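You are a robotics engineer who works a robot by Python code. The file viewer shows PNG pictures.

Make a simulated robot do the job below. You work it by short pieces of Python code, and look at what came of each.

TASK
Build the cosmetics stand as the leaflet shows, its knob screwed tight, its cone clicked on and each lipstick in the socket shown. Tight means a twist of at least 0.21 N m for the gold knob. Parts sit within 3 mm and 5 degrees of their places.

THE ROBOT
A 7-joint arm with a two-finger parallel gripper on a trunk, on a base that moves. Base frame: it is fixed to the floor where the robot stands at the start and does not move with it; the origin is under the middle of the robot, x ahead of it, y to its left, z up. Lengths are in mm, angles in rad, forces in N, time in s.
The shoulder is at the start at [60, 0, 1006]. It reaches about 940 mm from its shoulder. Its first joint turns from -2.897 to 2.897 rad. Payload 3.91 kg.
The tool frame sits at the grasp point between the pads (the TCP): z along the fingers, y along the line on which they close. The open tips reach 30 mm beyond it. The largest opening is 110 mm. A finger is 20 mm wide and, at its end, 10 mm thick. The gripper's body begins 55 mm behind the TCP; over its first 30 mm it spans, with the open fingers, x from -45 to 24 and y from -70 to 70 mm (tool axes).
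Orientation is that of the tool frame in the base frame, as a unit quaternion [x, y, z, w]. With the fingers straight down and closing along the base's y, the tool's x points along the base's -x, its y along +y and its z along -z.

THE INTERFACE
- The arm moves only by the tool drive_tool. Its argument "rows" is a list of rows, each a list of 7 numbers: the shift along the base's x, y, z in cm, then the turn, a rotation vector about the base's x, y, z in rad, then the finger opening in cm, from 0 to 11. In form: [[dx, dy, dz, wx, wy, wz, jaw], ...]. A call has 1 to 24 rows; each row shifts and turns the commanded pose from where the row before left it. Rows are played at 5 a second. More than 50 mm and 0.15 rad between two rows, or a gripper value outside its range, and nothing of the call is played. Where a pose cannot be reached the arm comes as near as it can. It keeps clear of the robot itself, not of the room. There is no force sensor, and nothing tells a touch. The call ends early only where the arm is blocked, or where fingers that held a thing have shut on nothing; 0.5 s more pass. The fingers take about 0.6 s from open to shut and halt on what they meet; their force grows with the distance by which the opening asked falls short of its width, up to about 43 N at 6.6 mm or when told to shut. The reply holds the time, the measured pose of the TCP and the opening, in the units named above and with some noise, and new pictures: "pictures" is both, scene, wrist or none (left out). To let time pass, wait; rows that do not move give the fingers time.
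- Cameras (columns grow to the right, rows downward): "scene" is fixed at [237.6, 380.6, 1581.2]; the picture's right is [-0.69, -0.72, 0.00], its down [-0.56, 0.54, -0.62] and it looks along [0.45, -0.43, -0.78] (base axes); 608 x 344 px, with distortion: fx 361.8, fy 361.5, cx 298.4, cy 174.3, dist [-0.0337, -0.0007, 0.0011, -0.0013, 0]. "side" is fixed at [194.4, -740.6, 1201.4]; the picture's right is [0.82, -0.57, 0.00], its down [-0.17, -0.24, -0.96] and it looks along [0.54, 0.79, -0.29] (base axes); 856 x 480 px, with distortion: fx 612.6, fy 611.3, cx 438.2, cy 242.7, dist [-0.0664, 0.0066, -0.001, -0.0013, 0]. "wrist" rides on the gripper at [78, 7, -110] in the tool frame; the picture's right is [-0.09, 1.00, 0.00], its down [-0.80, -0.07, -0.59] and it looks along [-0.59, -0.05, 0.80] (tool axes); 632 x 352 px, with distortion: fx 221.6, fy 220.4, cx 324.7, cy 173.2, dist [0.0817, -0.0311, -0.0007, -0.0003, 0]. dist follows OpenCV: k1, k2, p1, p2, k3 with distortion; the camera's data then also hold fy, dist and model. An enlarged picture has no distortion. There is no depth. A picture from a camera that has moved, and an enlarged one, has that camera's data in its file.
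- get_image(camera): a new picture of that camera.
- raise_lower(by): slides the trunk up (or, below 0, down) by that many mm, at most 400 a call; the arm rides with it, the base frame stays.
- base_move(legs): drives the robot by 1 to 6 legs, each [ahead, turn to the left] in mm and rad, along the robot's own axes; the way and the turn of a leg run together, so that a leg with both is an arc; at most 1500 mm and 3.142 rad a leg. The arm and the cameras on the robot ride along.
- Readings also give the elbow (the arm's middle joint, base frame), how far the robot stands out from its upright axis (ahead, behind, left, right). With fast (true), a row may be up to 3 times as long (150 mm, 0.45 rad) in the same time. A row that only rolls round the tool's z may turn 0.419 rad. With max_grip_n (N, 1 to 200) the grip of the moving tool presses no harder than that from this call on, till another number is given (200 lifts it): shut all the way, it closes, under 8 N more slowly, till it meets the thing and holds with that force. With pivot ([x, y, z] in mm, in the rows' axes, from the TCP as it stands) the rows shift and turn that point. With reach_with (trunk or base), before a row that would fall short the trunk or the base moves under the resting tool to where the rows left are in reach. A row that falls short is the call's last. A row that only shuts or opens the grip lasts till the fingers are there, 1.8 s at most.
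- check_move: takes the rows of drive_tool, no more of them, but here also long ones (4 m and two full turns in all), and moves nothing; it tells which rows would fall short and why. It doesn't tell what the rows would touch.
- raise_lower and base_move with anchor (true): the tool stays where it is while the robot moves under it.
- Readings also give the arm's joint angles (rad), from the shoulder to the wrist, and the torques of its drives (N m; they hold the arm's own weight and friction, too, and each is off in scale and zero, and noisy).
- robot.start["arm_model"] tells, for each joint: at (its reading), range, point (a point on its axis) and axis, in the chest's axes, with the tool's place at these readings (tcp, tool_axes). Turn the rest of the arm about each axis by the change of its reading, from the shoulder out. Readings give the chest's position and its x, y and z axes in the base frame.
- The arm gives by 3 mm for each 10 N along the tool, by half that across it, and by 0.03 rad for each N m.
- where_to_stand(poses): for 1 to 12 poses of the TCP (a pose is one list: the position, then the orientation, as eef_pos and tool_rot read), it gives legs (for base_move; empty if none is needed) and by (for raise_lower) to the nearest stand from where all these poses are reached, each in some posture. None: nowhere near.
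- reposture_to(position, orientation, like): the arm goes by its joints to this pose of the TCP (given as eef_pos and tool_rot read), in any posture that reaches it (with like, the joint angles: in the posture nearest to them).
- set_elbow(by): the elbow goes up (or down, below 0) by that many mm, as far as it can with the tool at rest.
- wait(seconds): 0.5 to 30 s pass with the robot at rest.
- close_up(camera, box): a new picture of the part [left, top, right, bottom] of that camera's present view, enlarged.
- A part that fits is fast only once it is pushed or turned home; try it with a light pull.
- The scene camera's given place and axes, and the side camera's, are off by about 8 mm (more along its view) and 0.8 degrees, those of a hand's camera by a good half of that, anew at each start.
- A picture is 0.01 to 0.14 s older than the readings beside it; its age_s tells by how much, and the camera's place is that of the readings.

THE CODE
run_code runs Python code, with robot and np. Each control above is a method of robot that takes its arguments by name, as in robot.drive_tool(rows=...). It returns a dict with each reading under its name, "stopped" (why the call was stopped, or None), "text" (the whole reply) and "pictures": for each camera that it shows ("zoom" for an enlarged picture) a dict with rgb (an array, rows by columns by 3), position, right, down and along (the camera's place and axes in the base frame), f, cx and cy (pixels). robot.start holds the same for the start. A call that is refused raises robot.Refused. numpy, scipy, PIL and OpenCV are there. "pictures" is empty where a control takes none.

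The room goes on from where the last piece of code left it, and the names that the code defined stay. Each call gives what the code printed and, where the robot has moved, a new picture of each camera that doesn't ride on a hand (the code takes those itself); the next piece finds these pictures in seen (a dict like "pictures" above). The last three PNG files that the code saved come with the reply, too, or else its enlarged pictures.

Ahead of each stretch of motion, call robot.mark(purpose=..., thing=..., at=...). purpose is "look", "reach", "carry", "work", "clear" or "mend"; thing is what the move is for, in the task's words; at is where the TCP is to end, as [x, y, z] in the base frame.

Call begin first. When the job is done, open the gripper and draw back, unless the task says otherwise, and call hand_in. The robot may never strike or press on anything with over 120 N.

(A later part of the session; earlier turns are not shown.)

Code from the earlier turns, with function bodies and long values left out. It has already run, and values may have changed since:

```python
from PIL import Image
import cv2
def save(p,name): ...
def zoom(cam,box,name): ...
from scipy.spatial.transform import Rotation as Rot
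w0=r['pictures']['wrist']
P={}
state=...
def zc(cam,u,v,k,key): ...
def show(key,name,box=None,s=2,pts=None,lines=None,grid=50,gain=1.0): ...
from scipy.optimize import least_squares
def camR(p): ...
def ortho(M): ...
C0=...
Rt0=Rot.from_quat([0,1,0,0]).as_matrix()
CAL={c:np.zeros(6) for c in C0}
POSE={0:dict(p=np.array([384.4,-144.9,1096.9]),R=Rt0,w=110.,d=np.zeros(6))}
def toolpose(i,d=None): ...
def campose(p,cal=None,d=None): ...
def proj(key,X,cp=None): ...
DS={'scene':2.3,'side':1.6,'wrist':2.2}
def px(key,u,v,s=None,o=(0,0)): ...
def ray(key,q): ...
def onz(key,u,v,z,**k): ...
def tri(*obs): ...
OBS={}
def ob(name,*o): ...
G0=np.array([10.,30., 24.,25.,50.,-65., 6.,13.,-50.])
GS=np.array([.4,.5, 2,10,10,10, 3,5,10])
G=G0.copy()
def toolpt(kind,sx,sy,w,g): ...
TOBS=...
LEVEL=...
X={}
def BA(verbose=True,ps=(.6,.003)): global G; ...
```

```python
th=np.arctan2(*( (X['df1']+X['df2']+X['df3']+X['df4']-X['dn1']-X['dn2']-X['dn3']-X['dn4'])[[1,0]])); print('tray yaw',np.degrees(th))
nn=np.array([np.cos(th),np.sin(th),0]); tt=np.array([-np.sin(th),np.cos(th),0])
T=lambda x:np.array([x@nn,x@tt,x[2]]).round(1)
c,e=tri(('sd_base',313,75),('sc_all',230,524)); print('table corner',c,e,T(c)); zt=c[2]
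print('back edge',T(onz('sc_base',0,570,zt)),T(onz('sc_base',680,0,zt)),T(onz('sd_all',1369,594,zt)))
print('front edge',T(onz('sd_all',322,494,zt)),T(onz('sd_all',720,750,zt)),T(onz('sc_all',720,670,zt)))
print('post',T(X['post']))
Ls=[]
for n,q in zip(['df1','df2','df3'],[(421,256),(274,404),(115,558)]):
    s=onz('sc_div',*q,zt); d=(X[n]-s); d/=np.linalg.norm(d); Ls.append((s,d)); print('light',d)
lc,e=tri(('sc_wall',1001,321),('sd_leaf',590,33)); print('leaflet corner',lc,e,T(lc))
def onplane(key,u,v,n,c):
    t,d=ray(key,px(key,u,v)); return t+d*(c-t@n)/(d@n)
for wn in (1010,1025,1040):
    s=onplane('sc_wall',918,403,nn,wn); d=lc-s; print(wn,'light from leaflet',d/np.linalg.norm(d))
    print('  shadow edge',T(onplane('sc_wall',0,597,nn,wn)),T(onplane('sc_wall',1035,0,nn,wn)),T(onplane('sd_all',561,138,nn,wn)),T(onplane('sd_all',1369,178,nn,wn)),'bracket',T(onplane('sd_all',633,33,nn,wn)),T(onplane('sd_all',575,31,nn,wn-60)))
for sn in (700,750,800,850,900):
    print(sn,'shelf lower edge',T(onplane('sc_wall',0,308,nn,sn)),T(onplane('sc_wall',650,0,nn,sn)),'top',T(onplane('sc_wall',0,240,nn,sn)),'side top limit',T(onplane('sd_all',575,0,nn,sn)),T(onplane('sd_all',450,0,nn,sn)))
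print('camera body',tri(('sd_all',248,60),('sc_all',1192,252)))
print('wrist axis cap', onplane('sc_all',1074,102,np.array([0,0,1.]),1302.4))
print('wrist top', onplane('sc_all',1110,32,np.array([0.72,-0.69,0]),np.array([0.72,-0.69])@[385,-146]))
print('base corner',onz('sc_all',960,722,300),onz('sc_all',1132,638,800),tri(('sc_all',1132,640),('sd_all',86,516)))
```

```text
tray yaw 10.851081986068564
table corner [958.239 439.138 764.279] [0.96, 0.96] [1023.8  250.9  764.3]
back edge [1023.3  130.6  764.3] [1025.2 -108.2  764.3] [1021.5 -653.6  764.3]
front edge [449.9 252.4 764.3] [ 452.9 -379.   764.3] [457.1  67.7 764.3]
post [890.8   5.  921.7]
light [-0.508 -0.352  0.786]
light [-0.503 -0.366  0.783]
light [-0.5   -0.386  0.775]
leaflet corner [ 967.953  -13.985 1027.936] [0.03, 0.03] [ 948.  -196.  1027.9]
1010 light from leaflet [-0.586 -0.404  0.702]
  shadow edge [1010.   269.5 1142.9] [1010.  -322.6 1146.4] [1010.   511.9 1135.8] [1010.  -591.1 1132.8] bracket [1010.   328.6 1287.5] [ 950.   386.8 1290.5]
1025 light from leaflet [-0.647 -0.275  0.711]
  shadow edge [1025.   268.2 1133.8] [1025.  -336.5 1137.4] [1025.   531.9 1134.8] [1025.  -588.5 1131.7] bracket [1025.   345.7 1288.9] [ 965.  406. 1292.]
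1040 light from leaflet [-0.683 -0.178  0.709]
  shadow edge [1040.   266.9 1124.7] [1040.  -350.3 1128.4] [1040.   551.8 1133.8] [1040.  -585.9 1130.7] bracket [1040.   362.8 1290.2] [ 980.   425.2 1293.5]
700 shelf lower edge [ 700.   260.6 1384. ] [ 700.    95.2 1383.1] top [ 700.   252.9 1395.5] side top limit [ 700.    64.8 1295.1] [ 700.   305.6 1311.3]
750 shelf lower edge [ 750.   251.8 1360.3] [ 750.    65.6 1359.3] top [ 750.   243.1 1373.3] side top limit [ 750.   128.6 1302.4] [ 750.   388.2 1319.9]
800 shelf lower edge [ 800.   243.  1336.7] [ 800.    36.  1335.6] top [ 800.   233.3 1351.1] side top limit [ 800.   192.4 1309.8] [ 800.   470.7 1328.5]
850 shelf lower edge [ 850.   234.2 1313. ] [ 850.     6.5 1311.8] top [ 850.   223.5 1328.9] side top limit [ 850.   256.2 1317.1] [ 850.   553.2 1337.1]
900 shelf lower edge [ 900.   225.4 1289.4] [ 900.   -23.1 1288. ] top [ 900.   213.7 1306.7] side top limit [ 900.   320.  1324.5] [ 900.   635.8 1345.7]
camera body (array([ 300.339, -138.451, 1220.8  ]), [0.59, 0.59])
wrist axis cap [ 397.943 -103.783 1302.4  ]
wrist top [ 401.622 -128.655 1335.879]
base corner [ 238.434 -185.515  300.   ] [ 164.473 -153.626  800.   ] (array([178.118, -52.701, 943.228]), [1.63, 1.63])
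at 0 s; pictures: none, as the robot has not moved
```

```python
from scipy.ndimage import map_coordinates, gaussian_filter
def Rz(d): return Rot.from_euler('z',d,degrees=True).as_matrix()
def RR(yaw,rx=0,ry=0): return Rot.from_rotvec(np.radians([rx,ry,0])).as_matrix()@Rz(yaw)
def seg(a,b,n): 
    a=np.asarray(a,float);b=np.asarray(b,float); s=(np.arange(n)+.5)/n*.9+.05
    return a+s[:,None]*(b-a),np.tile((b-a)/(np.linalg.norm(b-a)+1e-9),(n,1))
class Box:
    def __init__(s,c,R,lo,hi,n=(4,4,10),edges=True): s.c=np.asarray(c,float);s.R=R;s.lo=np.array(lo,float);s.hi=np.array(hi,float);s.n=n;s.e=edges
    def edges(s,cam):
        o=[]
        for ax in range(3):
            if not s.n[ax]: continue
            i,j=[k for k in range(3) if k!=ax]
            for u in (s.lo[i],s.hi[i]):
                for v in (s.lo[j],s.hi[j]):
                    a=np.zeros(3);a[i]=u;a[j]=v;b=a.copy();a[ax]=s.lo[ax];b[ax]=s.hi[ax]
                    o.append(seg(s.c+s.R@a,s.c+s.R@b,s.n[ax]))
        return o
    def hides(s,Q,cam,m=.12):
        if not s.e: m=-.6
        q=(Q-s.c)@s.R; d=(cam-Q)@s.R; d=d/np.linalg.norm(d,axis=1)[:,None]+1e-12
        t1=(s.lo+m-q)/d;t2=(s.hi-m-q)/d; a=np.minimum(t1,t2).max(1);b=np.maximum(t1,t2).min(1)
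        return (b>a)&(b>0)
class Cyl:
    def __init__(s,c,R,r,z0,z1,n=(30,30,12),r1=None,solid=True,edges=True,ri=0): s.c=np.asarray(c,float);s.R=R;s.r=r;s.r1=r if r1 is None else r1;s.z0=z0;s.z1=z1;s.n=n;s.solid=solid;s.e=edges;s.ri=ri
    def edges(s,cam):
        o=[]
        for z,r,n in((s.z0,s.r,s.n[0]),(s.z1,s.r1,s.n[1])):
            if n:
                a=np.arange(n)/n*2*np.pi; o.append((s.c+np.c_[r*np.cos(a),r*np.sin(a),0*a+z]@s.R.T,np.c_[-np.sin(a),np.cos(a),0*a]@s.R.T))
        if s.n[2]:
            v=(cam-s.c)@s.R; k=(s.r1-s.r)/(s.z1-s.z0); a0=np.arctan2(v[1],v[0]); da=np.arccos(np.clip((s.r+k*(v[2]-s.z0))/np.hypot(*v[:2]),-1,1))
            for a in(a0-da,a0+da):
                u=np.array([np.cos(a),np.sin(a),0]); o.append(seg(s.c+s.R@(u*s.r+[0,0,s.z0]),s.c+s.R@(u*s.r1+[0,0,s.z1]),s.n[2]))
        return o
    def hides(s,Q,cam,m=.12):
        if not s.solid: return np.zeros(len(Q),bool)
        if not s.e: m=-.6
        q=(Q-s.c)@s.R; d=(cam-Q)@s.R; h=np.zeros(len(Q),bool); rs=[]
        for z in np.linspace(s.z0+m,s.z1-m,int(max(8,(s.z1-s.z0)*3))):
            t=(z-q[:,2])/d[:,2]; rr=np.linalg.norm(q[:,:2]+t[:,None]*d[:,:2],axis=1)
            h|=(t>0)&(rr<s.r+(s.r1-s.r)*(z-s.z0)/(s.z1-s.z0)-m)&(rr>=(s.ri+m if s.ri else 0))
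        return h
def samples(prims,cam):
    E=[e for p in prims if p.e for e in p.edges(cam)]
    return np.concatenate([e[0] for e in E]),np.concatenate([e[1] for e in E])
def grip_occ(i):
    tp,tR=toolpose(i); w=POSE[i]['w']/2
    return [Box(tp,tR,[-11.5,w,-55],[11.5,w+16,6],edges=False),Box(tp,tR,[-11.5,-w-16,-55],[11.5,-w,6],edges=False),Box(tp,tR,[-11,w,0],[11,w+11,31],edges=False),Box(tp,tR,[-11,-w-11,0],[11,-w,31],edges=False),Box(tp,tR,[-30,-62,-110],[24,62,-55],edges=False)]
def visible(prims,key,occ=()):
    cam=campose(P[key])[0]; Q,Tn=samples(prims,cam); v=np.ones(len(Q),bool)
    for p in list(prims)+list(occ)+grip_occ(P[key]['pose']): v&=~p.hides(Q,cam)
    q=proj(key,Q); H,W=P[key]['rgb'].shape[:2]; v&=(q[:,0]>5)&(q[:,0]<W-6)&(q[:,1]>5)&(q[:,1]<H-6)
    t=proj(key,Q+Tn*.2)-q; t/=np.linalg.norm(t,axis=1)[:,None]+1e-12
    return v,q,t
def findedge(key,q,t,rng,thr=2.0):
    p=P[key]
    if 'sm' not in p: p['sm']=gaussian_filter(np.asarray(p['rgb']).astype(np.float32),(.6,.6,0))
    n=np.c_[-t[:,1],t[:,0]]; s=np.arange(-rng-1,rng+1.01,.5); u=np.arange(-2,2.1,1)
    pts=q[:,None,None]+s[None,:,None,None]*n[:,None,None]+u[None,None,:,None]*t[:,None,None]
    pr=np.stack([map_coordinates(p['sm'][...,c],[pts[...,1],pts[...,0]],order=1,mode='nearest').mean(2) for c in range(3)],-1)
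    g=np.linalg.norm(pr[:,4:]-pr[:,:-4],axis=2)/2; ss=s[2:-2]
    pk=np.zeros_like(g,bool); pk[:,1:-1]=(g[:,1:-1]>=g[:,:-2])&(g[:,1:-1]>g[:,2:])
    sc=g*pk*np.exp(-.5*(ss/(rng*.7))**2); i=sc.argmax(1).clip(1,len(ss)-2); a=np.arange(len(q))
    den=g[a,i-1]-2*g[a,i]+g[a,i+1]; off=ss[i]+.25*(g[a,i-1]-g[a,i+1])/np.where(np.abs(den)<1e-6,-1,den)
    ok=(g[a,i]>thr)&pk[a,i]
    return q+off[:,None]*n,n,ok,np.clip(g[a,i]/8,.3,1)
def efit(model,par,free,keys,rngs=(6,4,2.5,2),occ=(),prior=None,quiet=False):
    par=dict(par); prior=prior or {}; p0=dict(par)
    for rng in rngs:
        M=[]
        for k in keys:
            v,q,t=visible(model(**par),k,occ); idx=np.where(v)[0]
            if len(idx)==0: continue
            e,n,ok,w=findedge(k,q[v],t[v],rng); M.append((k,idx[ok],e[ok],n[ok],w[ok],campose(P[k])))
        def res(x,split=False):
            pr=model(**{**par,**dict(zip(free,x))}); r=[((proj(k,samples(pr,cp[0])[0][i],cp)-e)*n).sum(1)*w for k,i,e,n,w,cp in M]
            if split: return r
            return np.concatenate(r+[[.5*(xx-p0[f])/prior.get(f,20) for f,xx in zip(free,x)]])
        s=least_squares(res,[par[f] for f in free],loss='cauchy',f_scale=max(.5,rng/4)); par.update(zip(free,map(float,s.x)))
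    sd=np.sqrt(np.diag(np.linalg.pinv(s.jac.T@s.jac)))*.5
    if not quiet: print(' '.join('%s=%.2f(%.2f)'%(f,par[f],d) for f,d in zip(free,sd)),'|',[(m[0],len(r),round(float(np.median(np.abs(r))),2)) for m,r in zip(M,res(s.x,True)) if len(r)])
    return par
def over(prims,key,name=None,occ=(),s=None,box=None,gain=1.4,pad=25):
    v,q,t=visible(prims,key,occ); q=q[v];t=t[v]
    if box=='auto':
        box=[q[:,0].min()-pad,q[:,1].min()-pad,q[:,0].max()+pad,q[:,1].max()+pad]
    return show(key,name,box=box,s=s or DS[P[key]['cam']],lines=[[a-b*.8,a+b*.8] for a,b in zip(q,t)],gain=gain,grid=0)
def hcat(ims,name):
    I=Image.new('RGB',(sum(i.width for i in ims),max(i.height for i in ims)));x=0
    for i in ims: I.paste(i,(x,0)); x+=i.width
    I.save(name)
def m_base(x,y,yaw,z0,zf,zr,ro,ri,a,zp,rs,zs,rr,g,tw,zk,rx=0,ry=0):
    R=RR(yaw,rx,ry); c=np.array([x,y,800.])-R@[0,0,800.]
    o=[Cyl(c,R,ro,z0,zr,n=(90,120,5),ri=ri),Cyl(c,R,ri,zf,zr,n=(90,120,0),solid=False),Box(c,R,[-a/2,-a/2,zf],[a/2,a/2,zp],n=(5,5,25)),Cyl(c,R,rs,zp,zs,n=(0,0,6))]
    for k in range(4):
        for lo,hi in((g/2,g/2+tw),(-g/2-tw,-g/2)): o.append(Box(c,R@Rz(90*k),[rr,lo,zf],[ri,hi,zk],n=(4,1,4)))
    return o
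print(tri(('sd_base',651,397),('sc_base',741,455)), tri(('sd_post',659,157),('sc_base',613,123)))
print(tri(('sd_base',1036,304),('sc_base',699,166)))
B=dict(x=874,y=172.6,yaw=59.7,z0=764.5,zf=780,zr=795,ro=88,ri=85,a=11.3,zp=909,rs=3.6,zs=921,rr=74,g=6,tw=2.5,zk=794,rx=0,ry=0)
over(m_base(**B),'sd_base','a.png'); over(m_base(**B),'sc_base','b.png')
```

```text
(array([866.139, 170.623, 780.862]), [0.19, 0.19]) (array([866.226, 170.995, 906.829]), [0.67, 0.67])
(array([935.943, 130.582, 799.861]), [1.62, 1.62])
at 0 s; pictures: a.png, b.png
```

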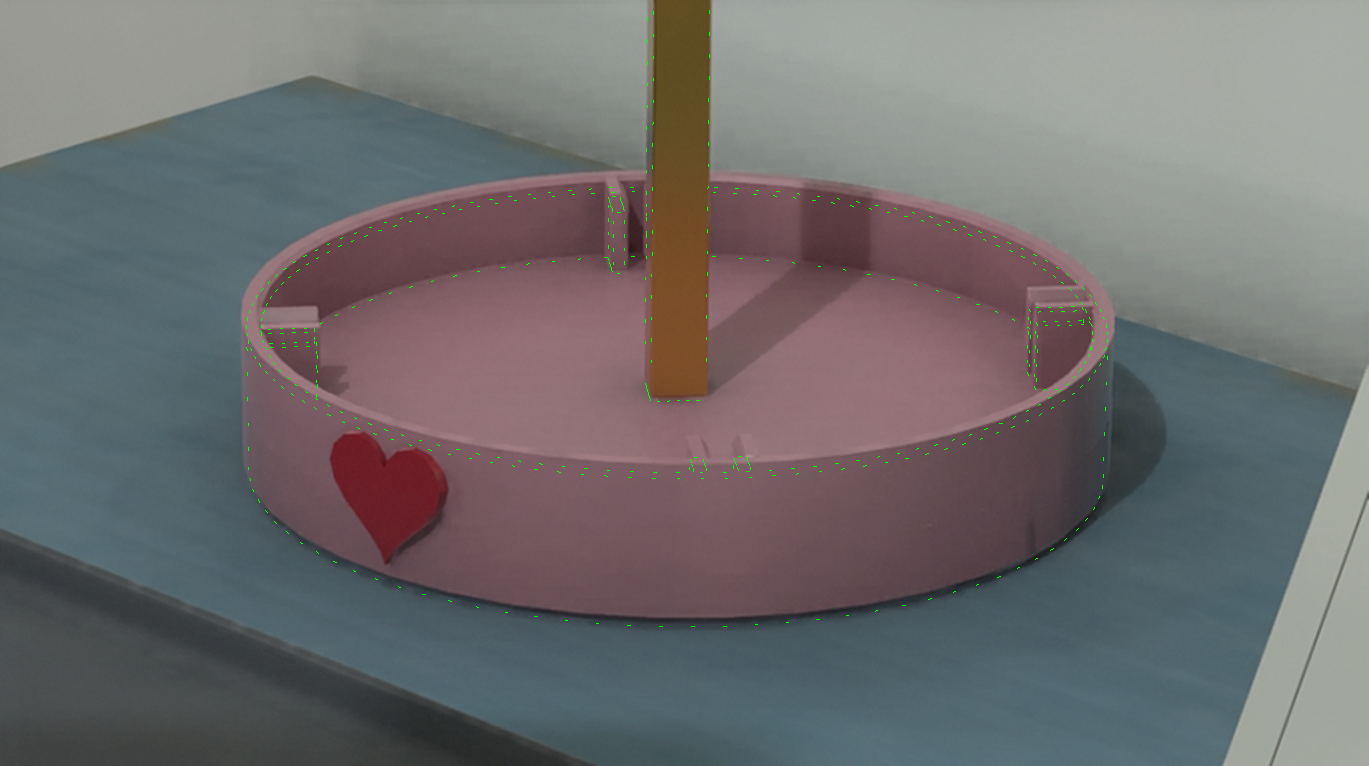

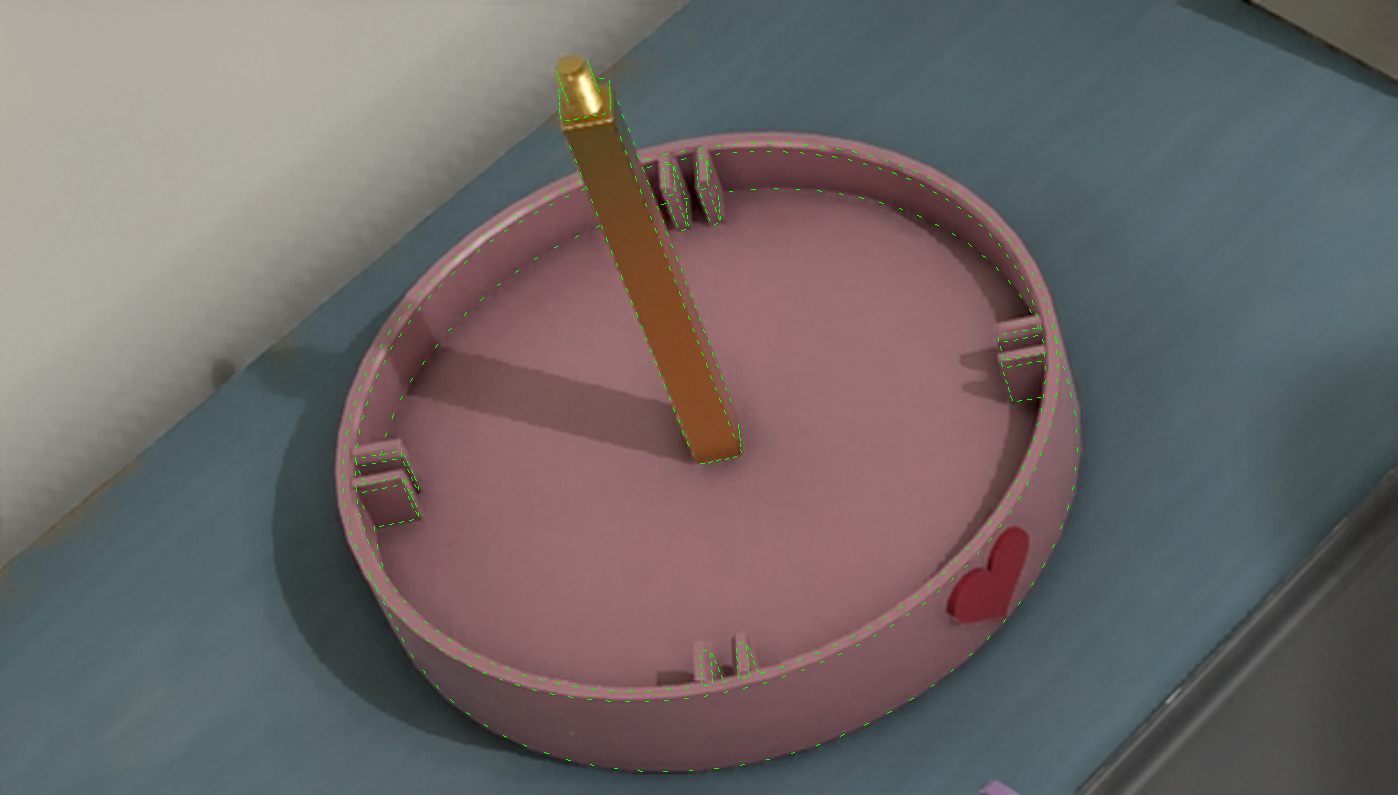

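```python
B.update(z0=766,zf=780.7,zr=798.3,zk=798.3,ro=89,ri=85.5,zp=907.3)
B=efit(m_base,B,list(B),['sd_base','sd_post','sc_base'],rngs=(3,2.5,2,2))
over(m_base(**B),'sc_base','a.png')
def m_sleeve(x,y,z,yaw,h,a,b,L,g,ch,rx=0,ry=0):
    # (x,y,z): middle of the top
    R=RR(yaw,rx,ry); c=np.array([x,y,z])
    o=[Box(c,R,[-a,-a,-.01],[a,a,0],n=(5,5,0)),Box(c,R,[-b,-b,-h],[b,b,0],n=(0,0,0))]
    for k in range(4):
        for sg in(1,-1):
            lo,hi=sorted((sg*g,sg*b)); o.append(Box(c,R@Rz(90*k),[b-.3,lo,-h],[L,hi,-4],n=(0,0,14)))
            o.append(Box(c,R@Rz(90*k),[b-.3,lo,-h],[L,hi,-h+.01],n=(3,2,0)))
            lo,hi=sorted((sg*(g+ch),sg*b)); o.append(Box(c,R@Rz(90*k),[b-.3,lo,-4.5],[L,hi,0],n=(0,0,0))); o.append(Box(c,R@Rz(90*k),[b,lo,-.01],[L,hi,0],n=(3,0,0))); o.append(Box(c,R@Rz(90*k),[L-.01,lo,-.01],[L,hi,0],n=(0,1,0)))
    return o
c=np.mean([X['sl'+k] for k in 'ABCD'],0)
S=dict(x=c[0],y=c[1],z=c[2],yaw=14.5,h=96,a=6.15,b=8.7,L=18,g=3,ch=1.2,rx=0,ry=0)
I3=np.eye(3)
lipocc=[Cyl(X[n],I3,10.5,-72,0,edges=False) for n in('orange','teal','red','black')]
S=efit(m_sleeve,S,list(S),['sd_div','sc_lip','w0_lip'],occ=lipocc,rngs=(4,3,2,2))
hcat([over(m_sleeve(**S),'sd_div',occ=lipocc,box='auto',s=2.5),over(m_sleeve(**S),'sc_lip',occ=lipocc,box='auto',s=3.5)],'b.png')
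def m_div(x,y,z,yaw,h,l,t,rx=0,ry=0):
    R=RR(yaw,rx,ry); return [Box([x,y,z],R,[-l/2,-t/2,-h],[l/2,t/2,0],n=(20,0,25))]
D={}
for i in range(1,5):
    c=(X['dn%d'%i]+X['df%d'%i])/2; D[i]=dict(x=c[0],y=c[1],z=867,yaw=10.85,h=96,l=74,t=4.6,rx=0,ry=0)
def noedge(pr):
    for p in pr: p.e=False
    return pr
for i in range(1,5):
    occ=[p for j in D if j!=i for p in noedge(m_div(**D[j]))]+noedge(m_sleeve(**S))+lipocc+[Box([D[j]['x'],D[j]['y'],770],Rz(10.85),[-30,-7,0],[30,7,17],edges=False) for j in D]
    D[i]=efit(m_div,D[i],list(D[i]),['sd_div','sc_div','sc_cone','w0_div'],occ=occ,rngs=(3,2,2))
over([p for j in D for p in m_div(**D[j])],'sd_div','c.png')
```

```text
x=874.00(0.02) y=172.56(0.02) yaw=59.68(0.03) z0=766.96(0.04) zf=780.38(0.04) zr=798.54(0.02) ro=89.24(0.02) ri=86.10(0.03) a=11.63(0.03) zp=907.36(0.10) rs=3.55(0.06) zs=920.99(20.00) rr=73.53(0.04) g=5.24(0.14) tw=3.69(0.08) zk=798.43(0.04) rx=0.04(0.01) ry=0.02(0.01) | [('sd_base', 458, 0.15), ('sd_post', 466, 0.16), ('sc_base', 526, 0.41)]
x=549.65(0.02) y=290.07(0.02) z=867.25(0.02) yaw=13.86(0.06) h=98.75(0.24) a=6.22(0.03) b=9.37(0.02) L=17.65(0.02) g=2.37(0.03) ch=1.44(0.04) rx=-0.18(0.02) ry=-0.06(0.03) | [('sd_div', 127, 0.61), ('sc_lip', 280, 0.11), ('w0_lip', 199, 0.13)]
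x=652.42(0.05) y=199.07(0.03) z=866.48(0.03) yaw=10.46(0.04) h=97.10(0.26) l=73.62(0.06) t=3.98(0.04) rx=1.56(0.03) ry=0.39(0.05) | [('sd_div', 114, 0.25), ('sc_div', 115, 0.09), ('sc_cone', 42, 0.09), ('w0_div', 52, 0.19)]
x=645.82(0.07) y=233.98(0.02) z=866.53(0.03) yaw=10.49(0.05) h=96.60(0.56) l=73.53(0.14) t=3.97(0.03) rx=1.60(0.03) ry=0.38(0.05) | [('sd_div', 84, 0.19), ('sc_div', 116, 0.09), ('sc_cone', 82, 0.08), ('w0_div', 63, 0.22)]
x=639.17(0.10) y=268.88(0.02) z=866.60(0.03) yaw=10.55(0.06) h=97.33(0.26) l=73.34(0.19) t=3.96(0.03) rx=1.66(0.04) ry=0.45(0.06) | [('sd_div', 92, 0.34), ('sc_div', 105, 0.08), ('sc_cone', 65, 0.09), ('w0_div', 86, 0.3)]
x=632.68(0.05) y=303.73(0.02) z=866.62(0.03) yaw=10.51(0.04) h=97.16(0.23) l=73.51(0.09) t=3.92(0.04) rx=1.66(0.04) ry=0.34(0.05) | [('sd_div', 91, 0.27), ('sc_div', 69, 0.09), ('sc_cone', 50, 0.11), ('w0_div', 98, 0.19)]
at 0 s; pictures: a.png, b.png, c.png
```

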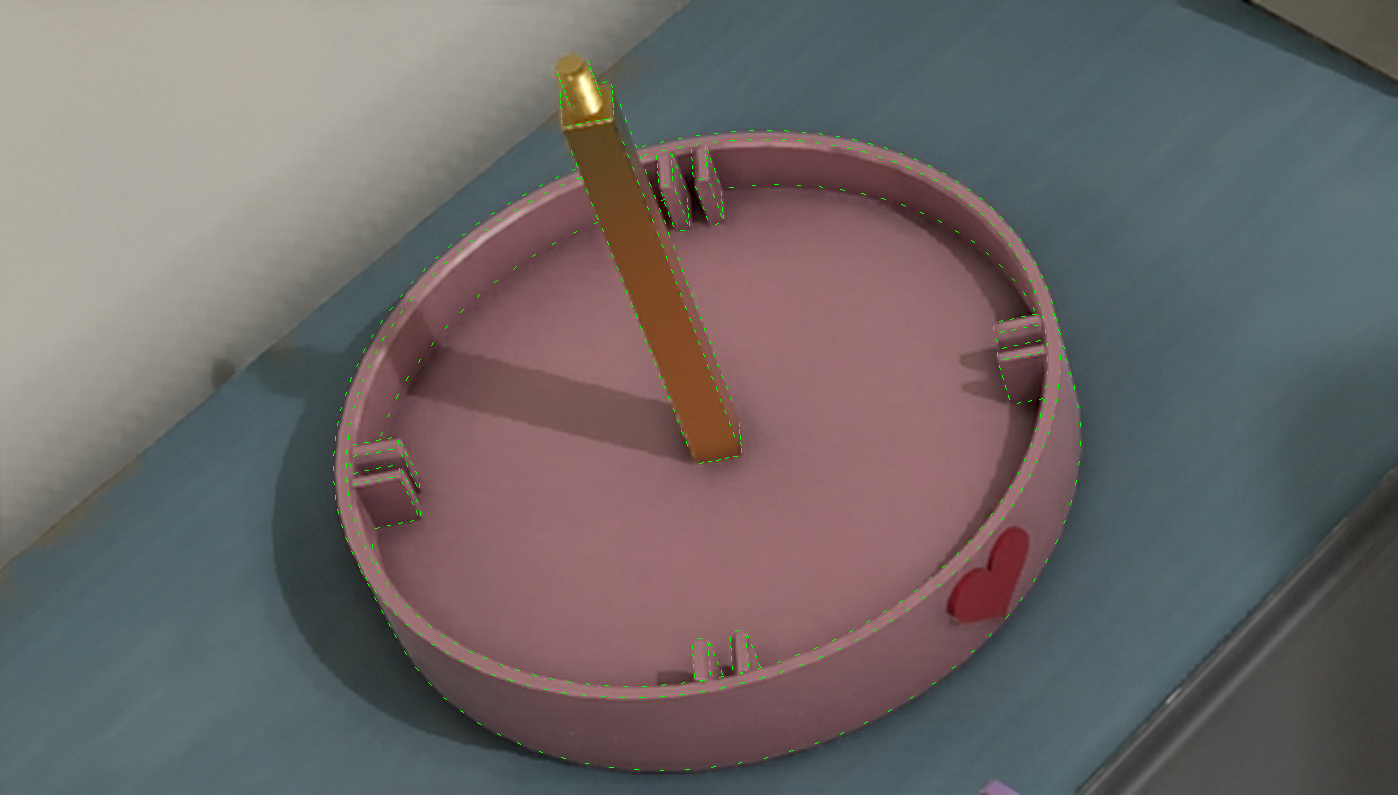

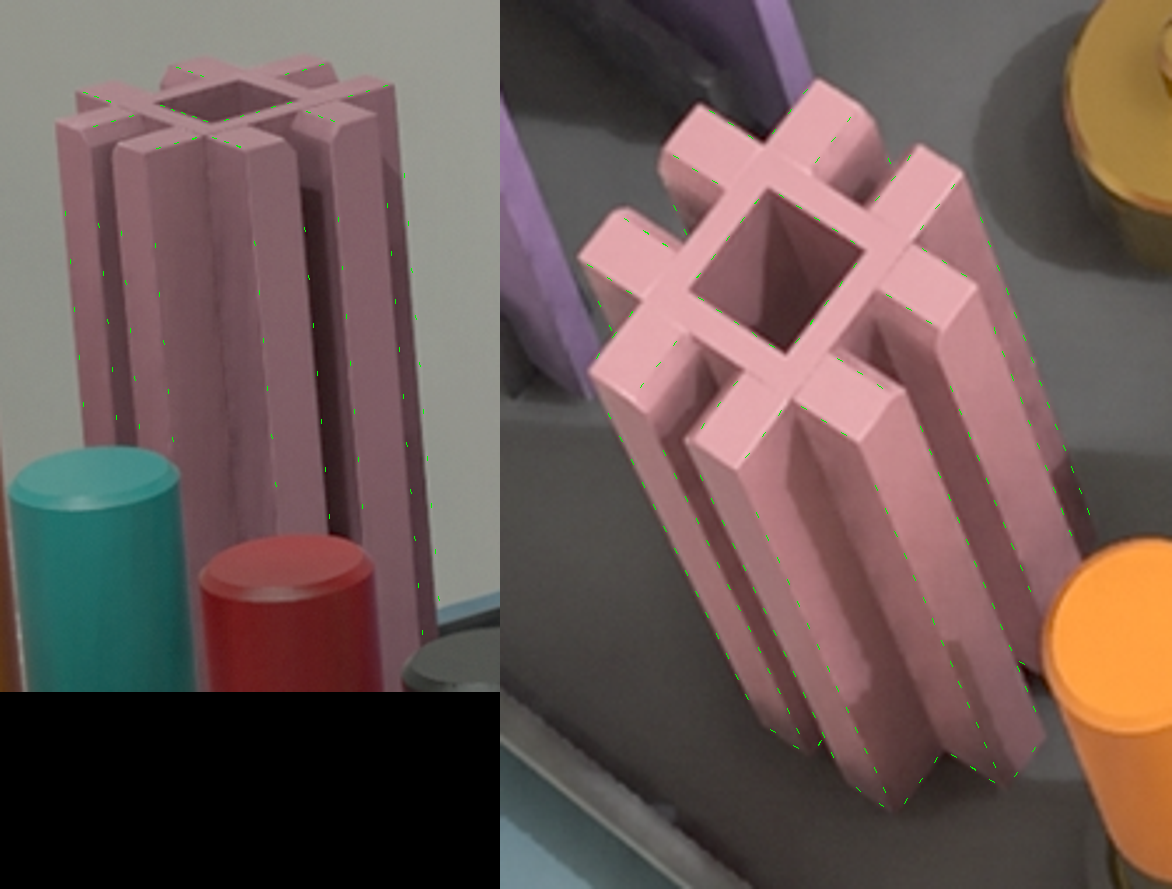

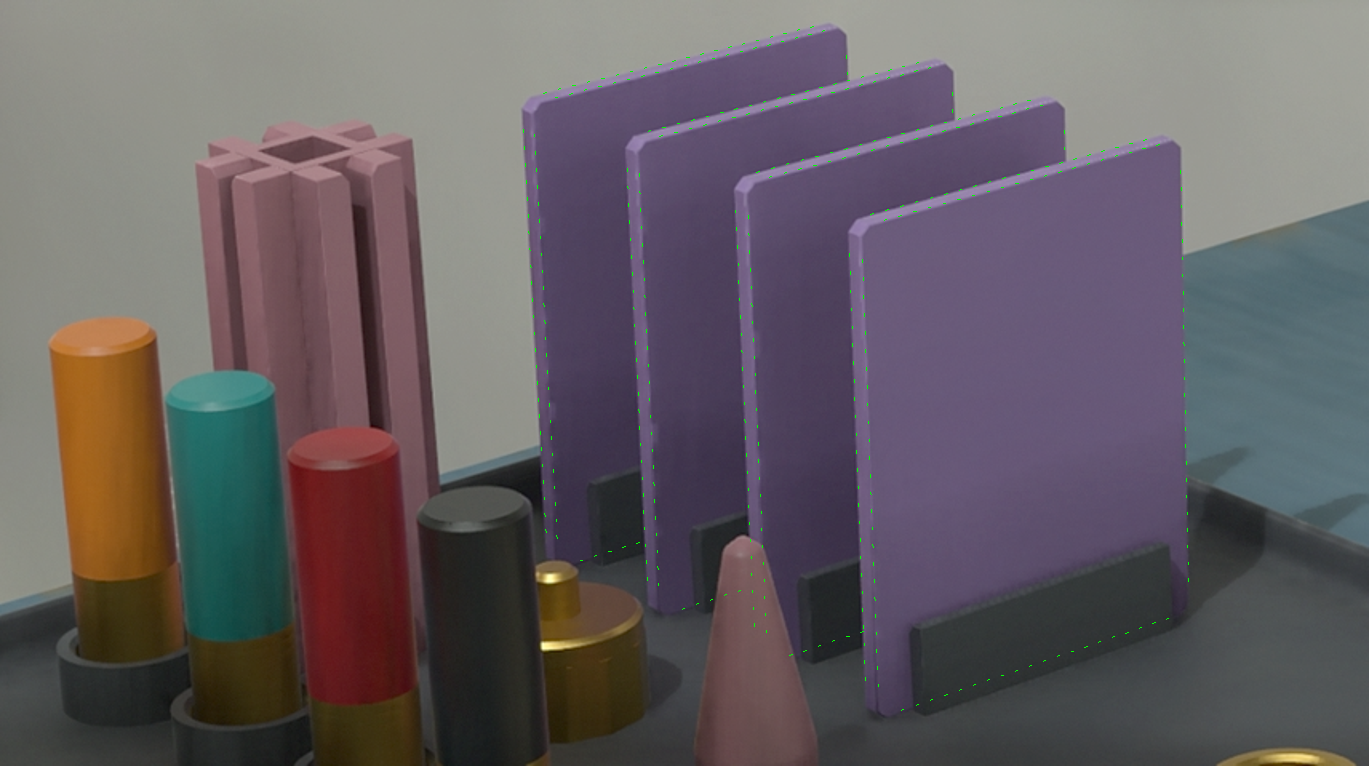

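```python
def m_disc(x,y,z,yaw,a,b,hh,ro,td,rs,so,si,hs,rx=0,ry=0):
    R=RR(yaw,rx,ry); c=np.array([x,y,z])
    o=[Box(c,R,[-a,-a,-.01],[a,a,0],n=(5,5,0)),Box(c,R,[-b,-b,-hh],[b,b,0],n=(8,8,8)),Cyl(c,R,ro,-hh-td,-hh,n=(90,90,0))]
    for k in range(4):
        cc=c+R@Rz(90*k)@[rs,0,0]; o.append(Cyl(cc,R,so,-hh,-hh+hs,n=(24,24,5)))
    return o
c=np.mean([X[k] for k in LEVEL[2]],0)
K=dict(x=c[0],y=c[1],z=c[2],yaw=41.7,a=6.2,b=12.8,hh=24,ro=66.5,td=4,rs=45.4,so=13.3,si=10.5,hs=18,rx=0,ry=0)
K=efit(m_disc,K,[k for k in K if k!='si'],['sd_disc','sc_disc'])
def m_lip(x,y,z,r,h,rx=0,ry=0,hc=46):
    R=RR(0,rx,ry); return [Cyl([x,y,z],R,r,-h,-1,n=(24,24,20))]
L={}
for n in('orange','teal','red','black'):
    occ=[Cyl(X[m],I3,10,-72,0,edges=False) for m in('orange','teal','red','black') if m!=n]+[Cyl(X[m],I3,14,-73,-60,edges=False) for m in('orange','teal','red','black')]
    L[n]=efit(m_lip,dict(x=X[n][0],y=X[n][1],z=X[n][2],r=9.8,h=72,rx=0,ry=0),['x','y','z','r','rx','ry'],['sd_lip','sc_lip','sc_cone','w0_lip'],occ=occ,rngs=(3,2,2))
def m_knob(x,y,z,r,h,rp,hp,rx=0,ry=0):
    R=RR(0,rx,ry); return [Cyl([x,y,z],R,rp,-hp,-.8,n=(0,12,4)),Cyl([x,y,z],R,r,-hp-h,-hp-.7,n=(40,40,8))]
N=efit(m_knob,dict(x=X['pin'][0],y=X['pin'][1],z=X['pin'][2],r=16.5,h=19,rp=4.6,hp=9,rx=0,ry=0),['x','y','z','r','h','rp','hp'],['sd_lip','sc_lip','w0_lip'],occ=lipocc)
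def m_cone(x,y,z,r,h0,h1,r1,rx=0,ry=0):
    # z: bottom
    R=RR(0,rx,ry); return [Cyl([x,y,z],R,r,0,h0,n=(40,0,5)),Cyl([x,y,z],R,r,h0,h1,r1=r1,n=(0,0,16))]
c,e=tri(('sd_lip',983,333),('sc_cone',739,146)); print(c,e)
CN=efit(m_cone,dict(x=c[0],y=c[1],z=769.5,r=11,h0=11,h1=c[2]-769.5,r1=3.7,rx=0,ry=0),['x','y','z','r','h0','r1'],['sd_lip','sc_cone','w0_div'])
hcat([over(m_disc(**K),'sd_disc',box='auto',s=1.3),over(m_disc(**K),'sc_disc',box='auto',s=2)],'a.png')
over(m_cone(**CN)+m_knob(**N)+[p for n in L for p in m_lip(**L[n])],'sd_lip','b.png')
def Rtool(psi): return Rz(psi)@Rt0
def pq(p,psi): return [float(v) for v in list(p)+list(Rot.from_matrix(Rtool(psi)).as_quat())]
poses=[pq([874,173,1035],-30),pq([874,173,1035],60),pq([915,149,1000],-30),pq([898,214,1000],60),pq([915,149,880],-30),pq([550,290,860],14),pq([506,283,850],100),pq([605,49,805],42),pq([570,232,800],10)]
print(robot.where_to_stand(poses=poses))
print('leg',T(tri(('sd_all',400,620),('sd_all',400,620),('sc_all',720,670))[0]))
zc('side',330,420,3,'sd_low'); show('sd_low','c.png',s=1.6,gain=1.6)
```

```text
x=605.18(0.02) y=49.40(0.02) z=798.09(0.03) yaw=41.96(0.03) a=6.22(0.03) b=12.91(0.02) hh=23.70(0.03) ro=67.16(0.02) td=3.96(0.04) rs=45.45(0.02) so=13.60(0.02) hs=17.78(0.03) rx=0.01(0.02) ry=0.01(0.02) | [('sd_disc', 390, 0.16), ('sc_disc', 410, 0.3)]
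x=506.47(0.05) y=283.47(0.05) z=841.38(0.06) r=9.62(0.02) rx=-0.17(0.10) ry=-0.16(0.10) | [('sd_lip', 33, 1.12), ('sc_lip', 54, 0.13), ('w0_lip', 58, 0.32)]
x=514.10(0.04) y=242.75(0.03) z=841.38(0.05) r=9.63(0.02) rx=-0.21(0.07) ry=-0.15(0.09) | [('sd_lip', 33, 0.37), ('sc_lip', 58, 0.15), ('sc_cone', 53, 0.13), ('w0_lip', 58, 0.26)]
x=521.69(0.04) y=201.99(0.03) z=841.40(0.06) r=9.61(0.02) rx=-0.22(0.09) ry=-0.02(0.10) | [('sd_lip', 51, 0.65), ('sc_lip', 57, 0.15), ('sc_cone', 56, 0.17), ('w0_lip', 57, 0.43)]
x=529.24(0.05) y=161.41(0.06) z=841.18(0.07) r=9.40(0.02) rx=-0.44(0.12) ry=0.23(0.11) | [('sd_lip', 49, 0.45), ('sc_lip', 25, 0.22), ('sc_cone', 57, 0.26), ('w0_lip', 47, 0.22)]
x=569.94(0.04) y=232.12(0.04) z=797.05(0.14) r=15.80(0.03) h=19.45(0.10) rp=4.42(0.06) hp=8.89(0.15) | [('sd_lip', 46, 0.33), ('sc_lip', 88, 0.28), ('w0_lip', 59, 0.47)]
[581.896 171.729 816.958] [0.08, 0.08]
x=582.03(0.03) y=171.64(0.03) z=768.71(0.08) r=10.92(0.04) h0=12.12(0.37) r1=3.93(0.05) | [('sd_lip', 64, 0.17), ('sc_cone', 64, 0.13), ('w0_div', 45, 0.43)]
{'stopped': None, 'text': 'legs: [[225.0, 0.0], [0.0, 0.262]]\nby: 100.0', 'legs': [[225.0, 0.0], [0.0, 0.262]], 'by': 100.0, 'pictures': {}}
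leg [446.4  53.2 692.8]
at 0 s; pictures: scene, side, a.png, b.png, c.png
```

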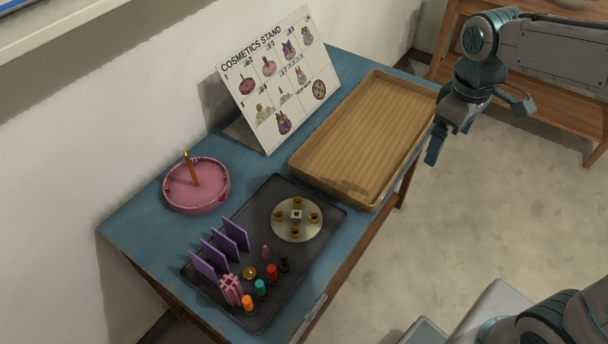

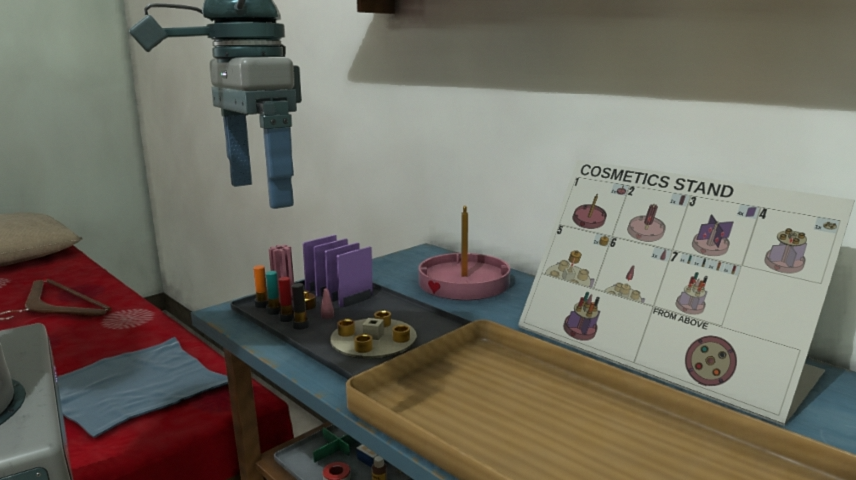

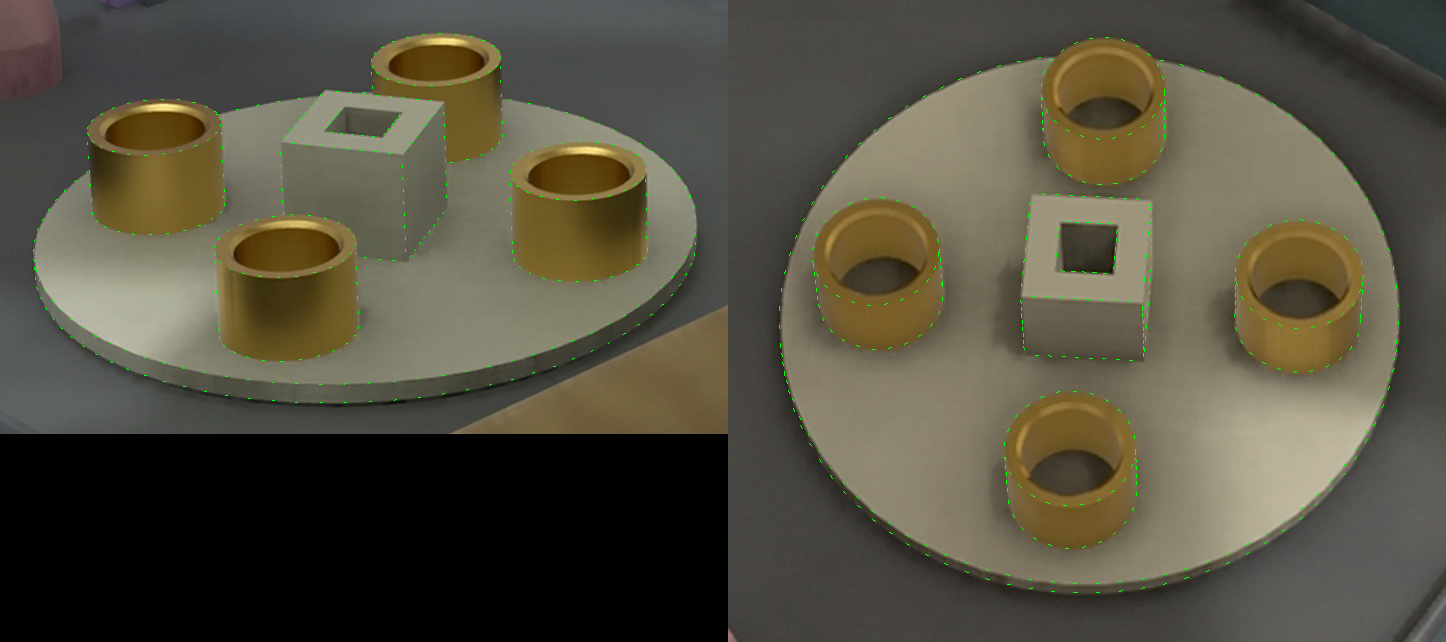

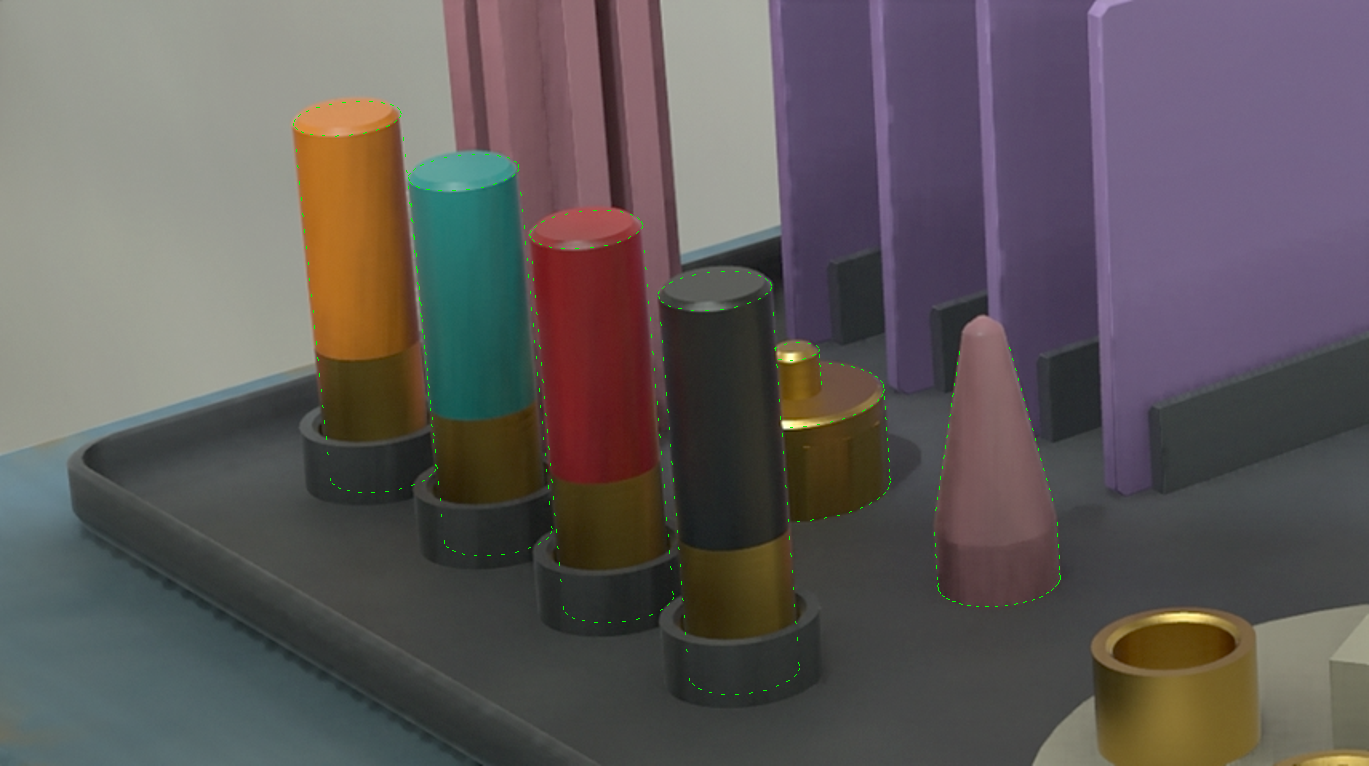

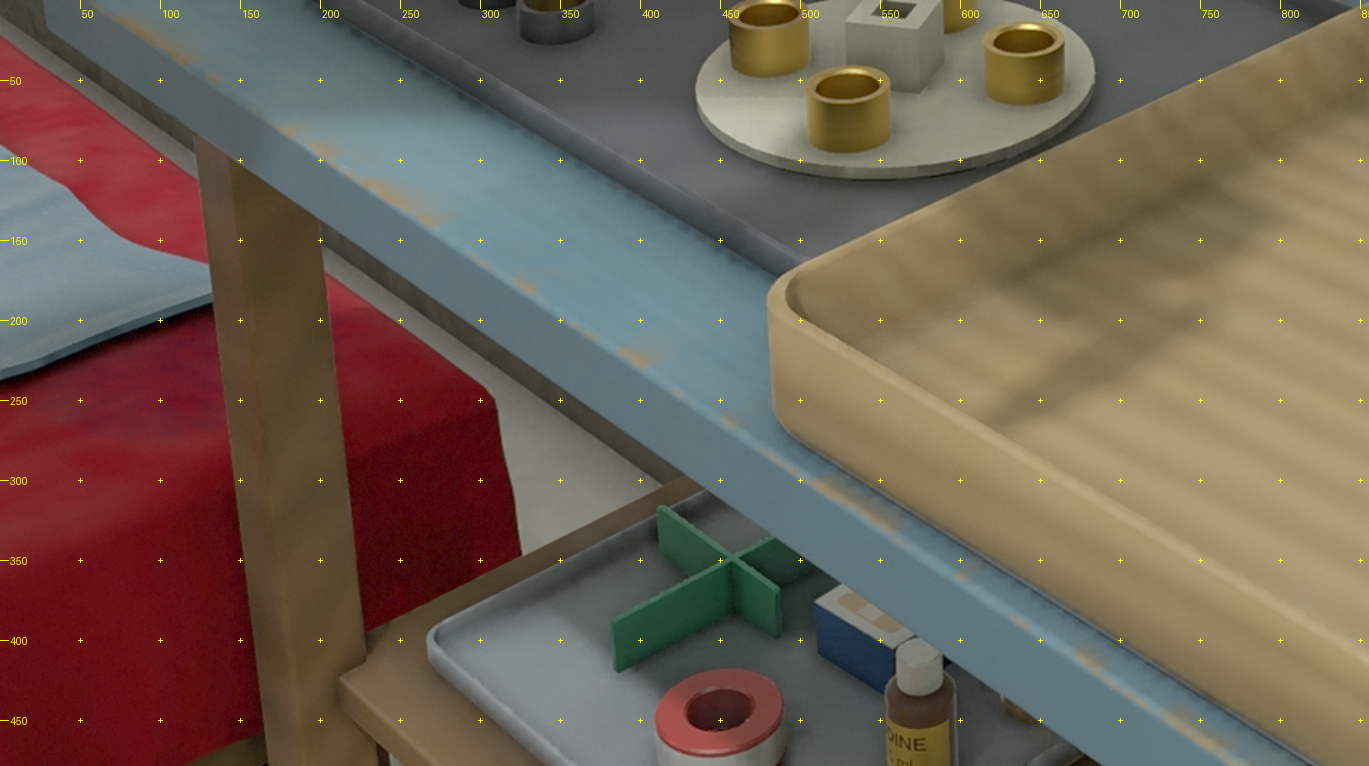

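```python
leg=onplane('sd_low',195,140,nn+tt,452+252); print('leg corner',T(leg))
LOG=[]
def note(r,tag=''):
    i=max(POSE)+1; R=Rot.from_quat(r['tool_rot']).as_matrix()
    POSE[i]=dict(p=np.array(r['eef_pos'],float),R=R,w=float(r['gripper_width']),d=np.zeros(6),q=np.array(r['joint angles']),tau=np.array(r['joint torques']),tag=tag,cmd=(CMD['p'].copy(),CMD['R'].copy(),CMD['w']) if 'CMD' in globals() else None)
    state.update(pos=POSE[i]['p'],rot=np.array(r['tool_rot']),w=POSE[i]['w'],i=i); LOG.append({k:v for k,v in r.items() if k!='pictures'})
    return i
_zc=zc
def zc(cam,u,v,k,key):
    p=_zc(cam,u,v,k,key); p['pose']=state.get('i',0); return p
if T(leg)[0]>478:
    robot.mark(purpose='reach',thing='pink column of the cosmetics stand',at=[550,290,864])
    r=robot.base_move(legs=[[203,0.183]]); print(r['text']); note(r,'base')
```

```text
leg corner [484.  220.  690.5]
time: 1.8
eef_pos: [605.9, -54.0, 1097.0]
tool_rot: [-0.091, 0.996, 0.001, 0.0]
gripper_width: 109.9
joint angles: [0.361, -0.061, -0.056, 1.986, -0.003, 1.216, -0.415]
joint torques: [-0.31, -7.78, 0.33, -7.51, 0.05, -0.03, 0.0]
elbow: [275.2, 23.7, 1387.5]
trunk travel left (down, up): [-451.0, 159.0]
robot x, y, heading: [202.9, 21.7, 0.182]
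stands out: [437.0, 250.0, 258.0, 258.0]
chest position: [200.6, 18.9, 1006.8]
chest axes: [[0.9833, 0.182, -0.0003], [-0.182, 0.9833, -0.0001], [0.0003, 0.0001, 1.0]]
at 2 s; pictures: scene, side
```

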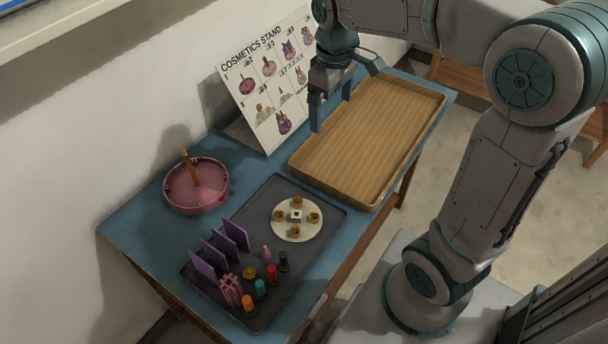

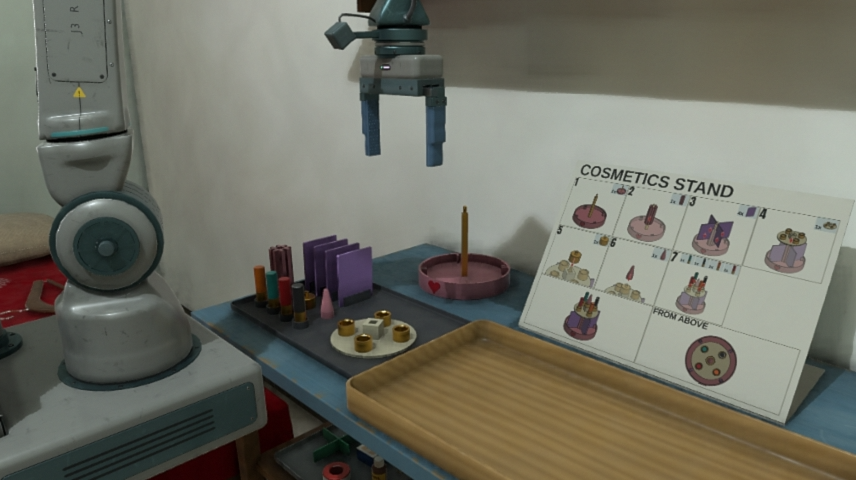

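```python
INT={c:robot.start['pictures'][c] for c in('scene','side')}; INT['wrist']=w0
def at(cam,Xp,k,key):
    t,R=campose({'cam':cam,'pose':state.get('i',0)}); Y=(np.asarray(Xp,float)-t)@R; I=INT[cam]
    uv=cv2.projectPoints(Y[None],np.zeros(3),np.zeros(3),np.array([[I['f'],0,I['cx']],[0,I['fy'],I['cy']],[0,0,1]]),np.array(I['dist'],float))[0].ravel()
    return zc(cam,uv[0],uv[1],k,key)
TK=[(k,sx,sy) for k in('tip','fs') for sx in(1,-1) for sy in(1,-1)]+[(k,1,sy) for k in('si','so') for sy in(1,-1)]
def tpts(key):
    i=P[key]['pose']; tp,tR=toolpose(i); s=DS[P[key]['cam']]
    o={k:proj(key,tp+tR@toolpt(*k,POSE[i]['w'],G)) for k in TK}
    print(key,{k:tuple(int(x) for x in ((v+.5)*s).round()) for k,v in o.items()}); return list(o.values())
tp=state['pos']
at('side',tp+[0,0,22],4.5,'sd_g1'); at('scene',tp+[0,0,22],5,'sc_g1'); at('wrist',[560,190,820],3,'w1')
tpts('sd_g1');tpts('sc_g1')
show('sd_g1','a.png',s=1.6,gain=1.6); show('sc_g1','b.png',s=2.3,gain=1.6); show('w1','c.png',s=2.2,gain=1.4)
def wpts(key,names=None):
    s=DS[P[key]['cam']]; H,W=P[key]['rgb'].shape[:2]
    o={n:proj(key,X[n]) for n in (names or X)}
    print(key,{n:tuple(int(x) for x in ((v+.5)*s).round()) for n,v in o.items() if 0<v[0]<W and 0<v[1]<H})
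wpts('w1')
```

```text
sd_g1 {('tip', 1, 1): (464, 646), ('tip', 1, -1): (864, 718), ('tip', -1, 1): (543, 634), ('tip', -1, -1): (943, 704), ('fs', 1, 1): (414, 222), ('fs', 1, -1): (944, 263), ('fs', -1, 1): (460, 219), ('fs', -1, -1): (990, 259), ('si', 1, 1): (493, 150), ('si', 1, -1): (680, 161), ('so', 1, 1): (419, 146), ('so', 1, -1): (763, 166)}
sc_g1 {('tip', 1, 1): (559, 827), ('tip', 1, -1): (883, 491), ('tip', -1, 1): (468, 783), ('tip', -1, -1): (795, 454), ('fs', 1, 1): (496, 519), ('fs', 1, -1): (948, 87), ('fs', -1, 1): (439, 494), ('fs', -1, -1): (895, 67), ('si', 1, 1): (750, 330), ('si', 1, -1): (910, 176), ('so', 1, 1): (679, 399), ('so', 1, -1): (973, 114)}
w1 {'orange': (1368, 42), 'teal': (1141, 65), 'red': (917, 87), 'black': (696, 108), 'pin': (775, 341), 'slA': (1294, 363), 'slB': (1329, 294), 'slD': (1365, 352), 'hub-x': (10, 335), 'hub+y': (58, 430), 'so2': (60, 565), 'so4': (154, 289), 'dn1': (681, 616), 'dn2': (850, 602), 'dn3': (1021, 588), 'dn4': (1194, 573)}
at 2 s; pictures: a.png, b.png, c.png
```

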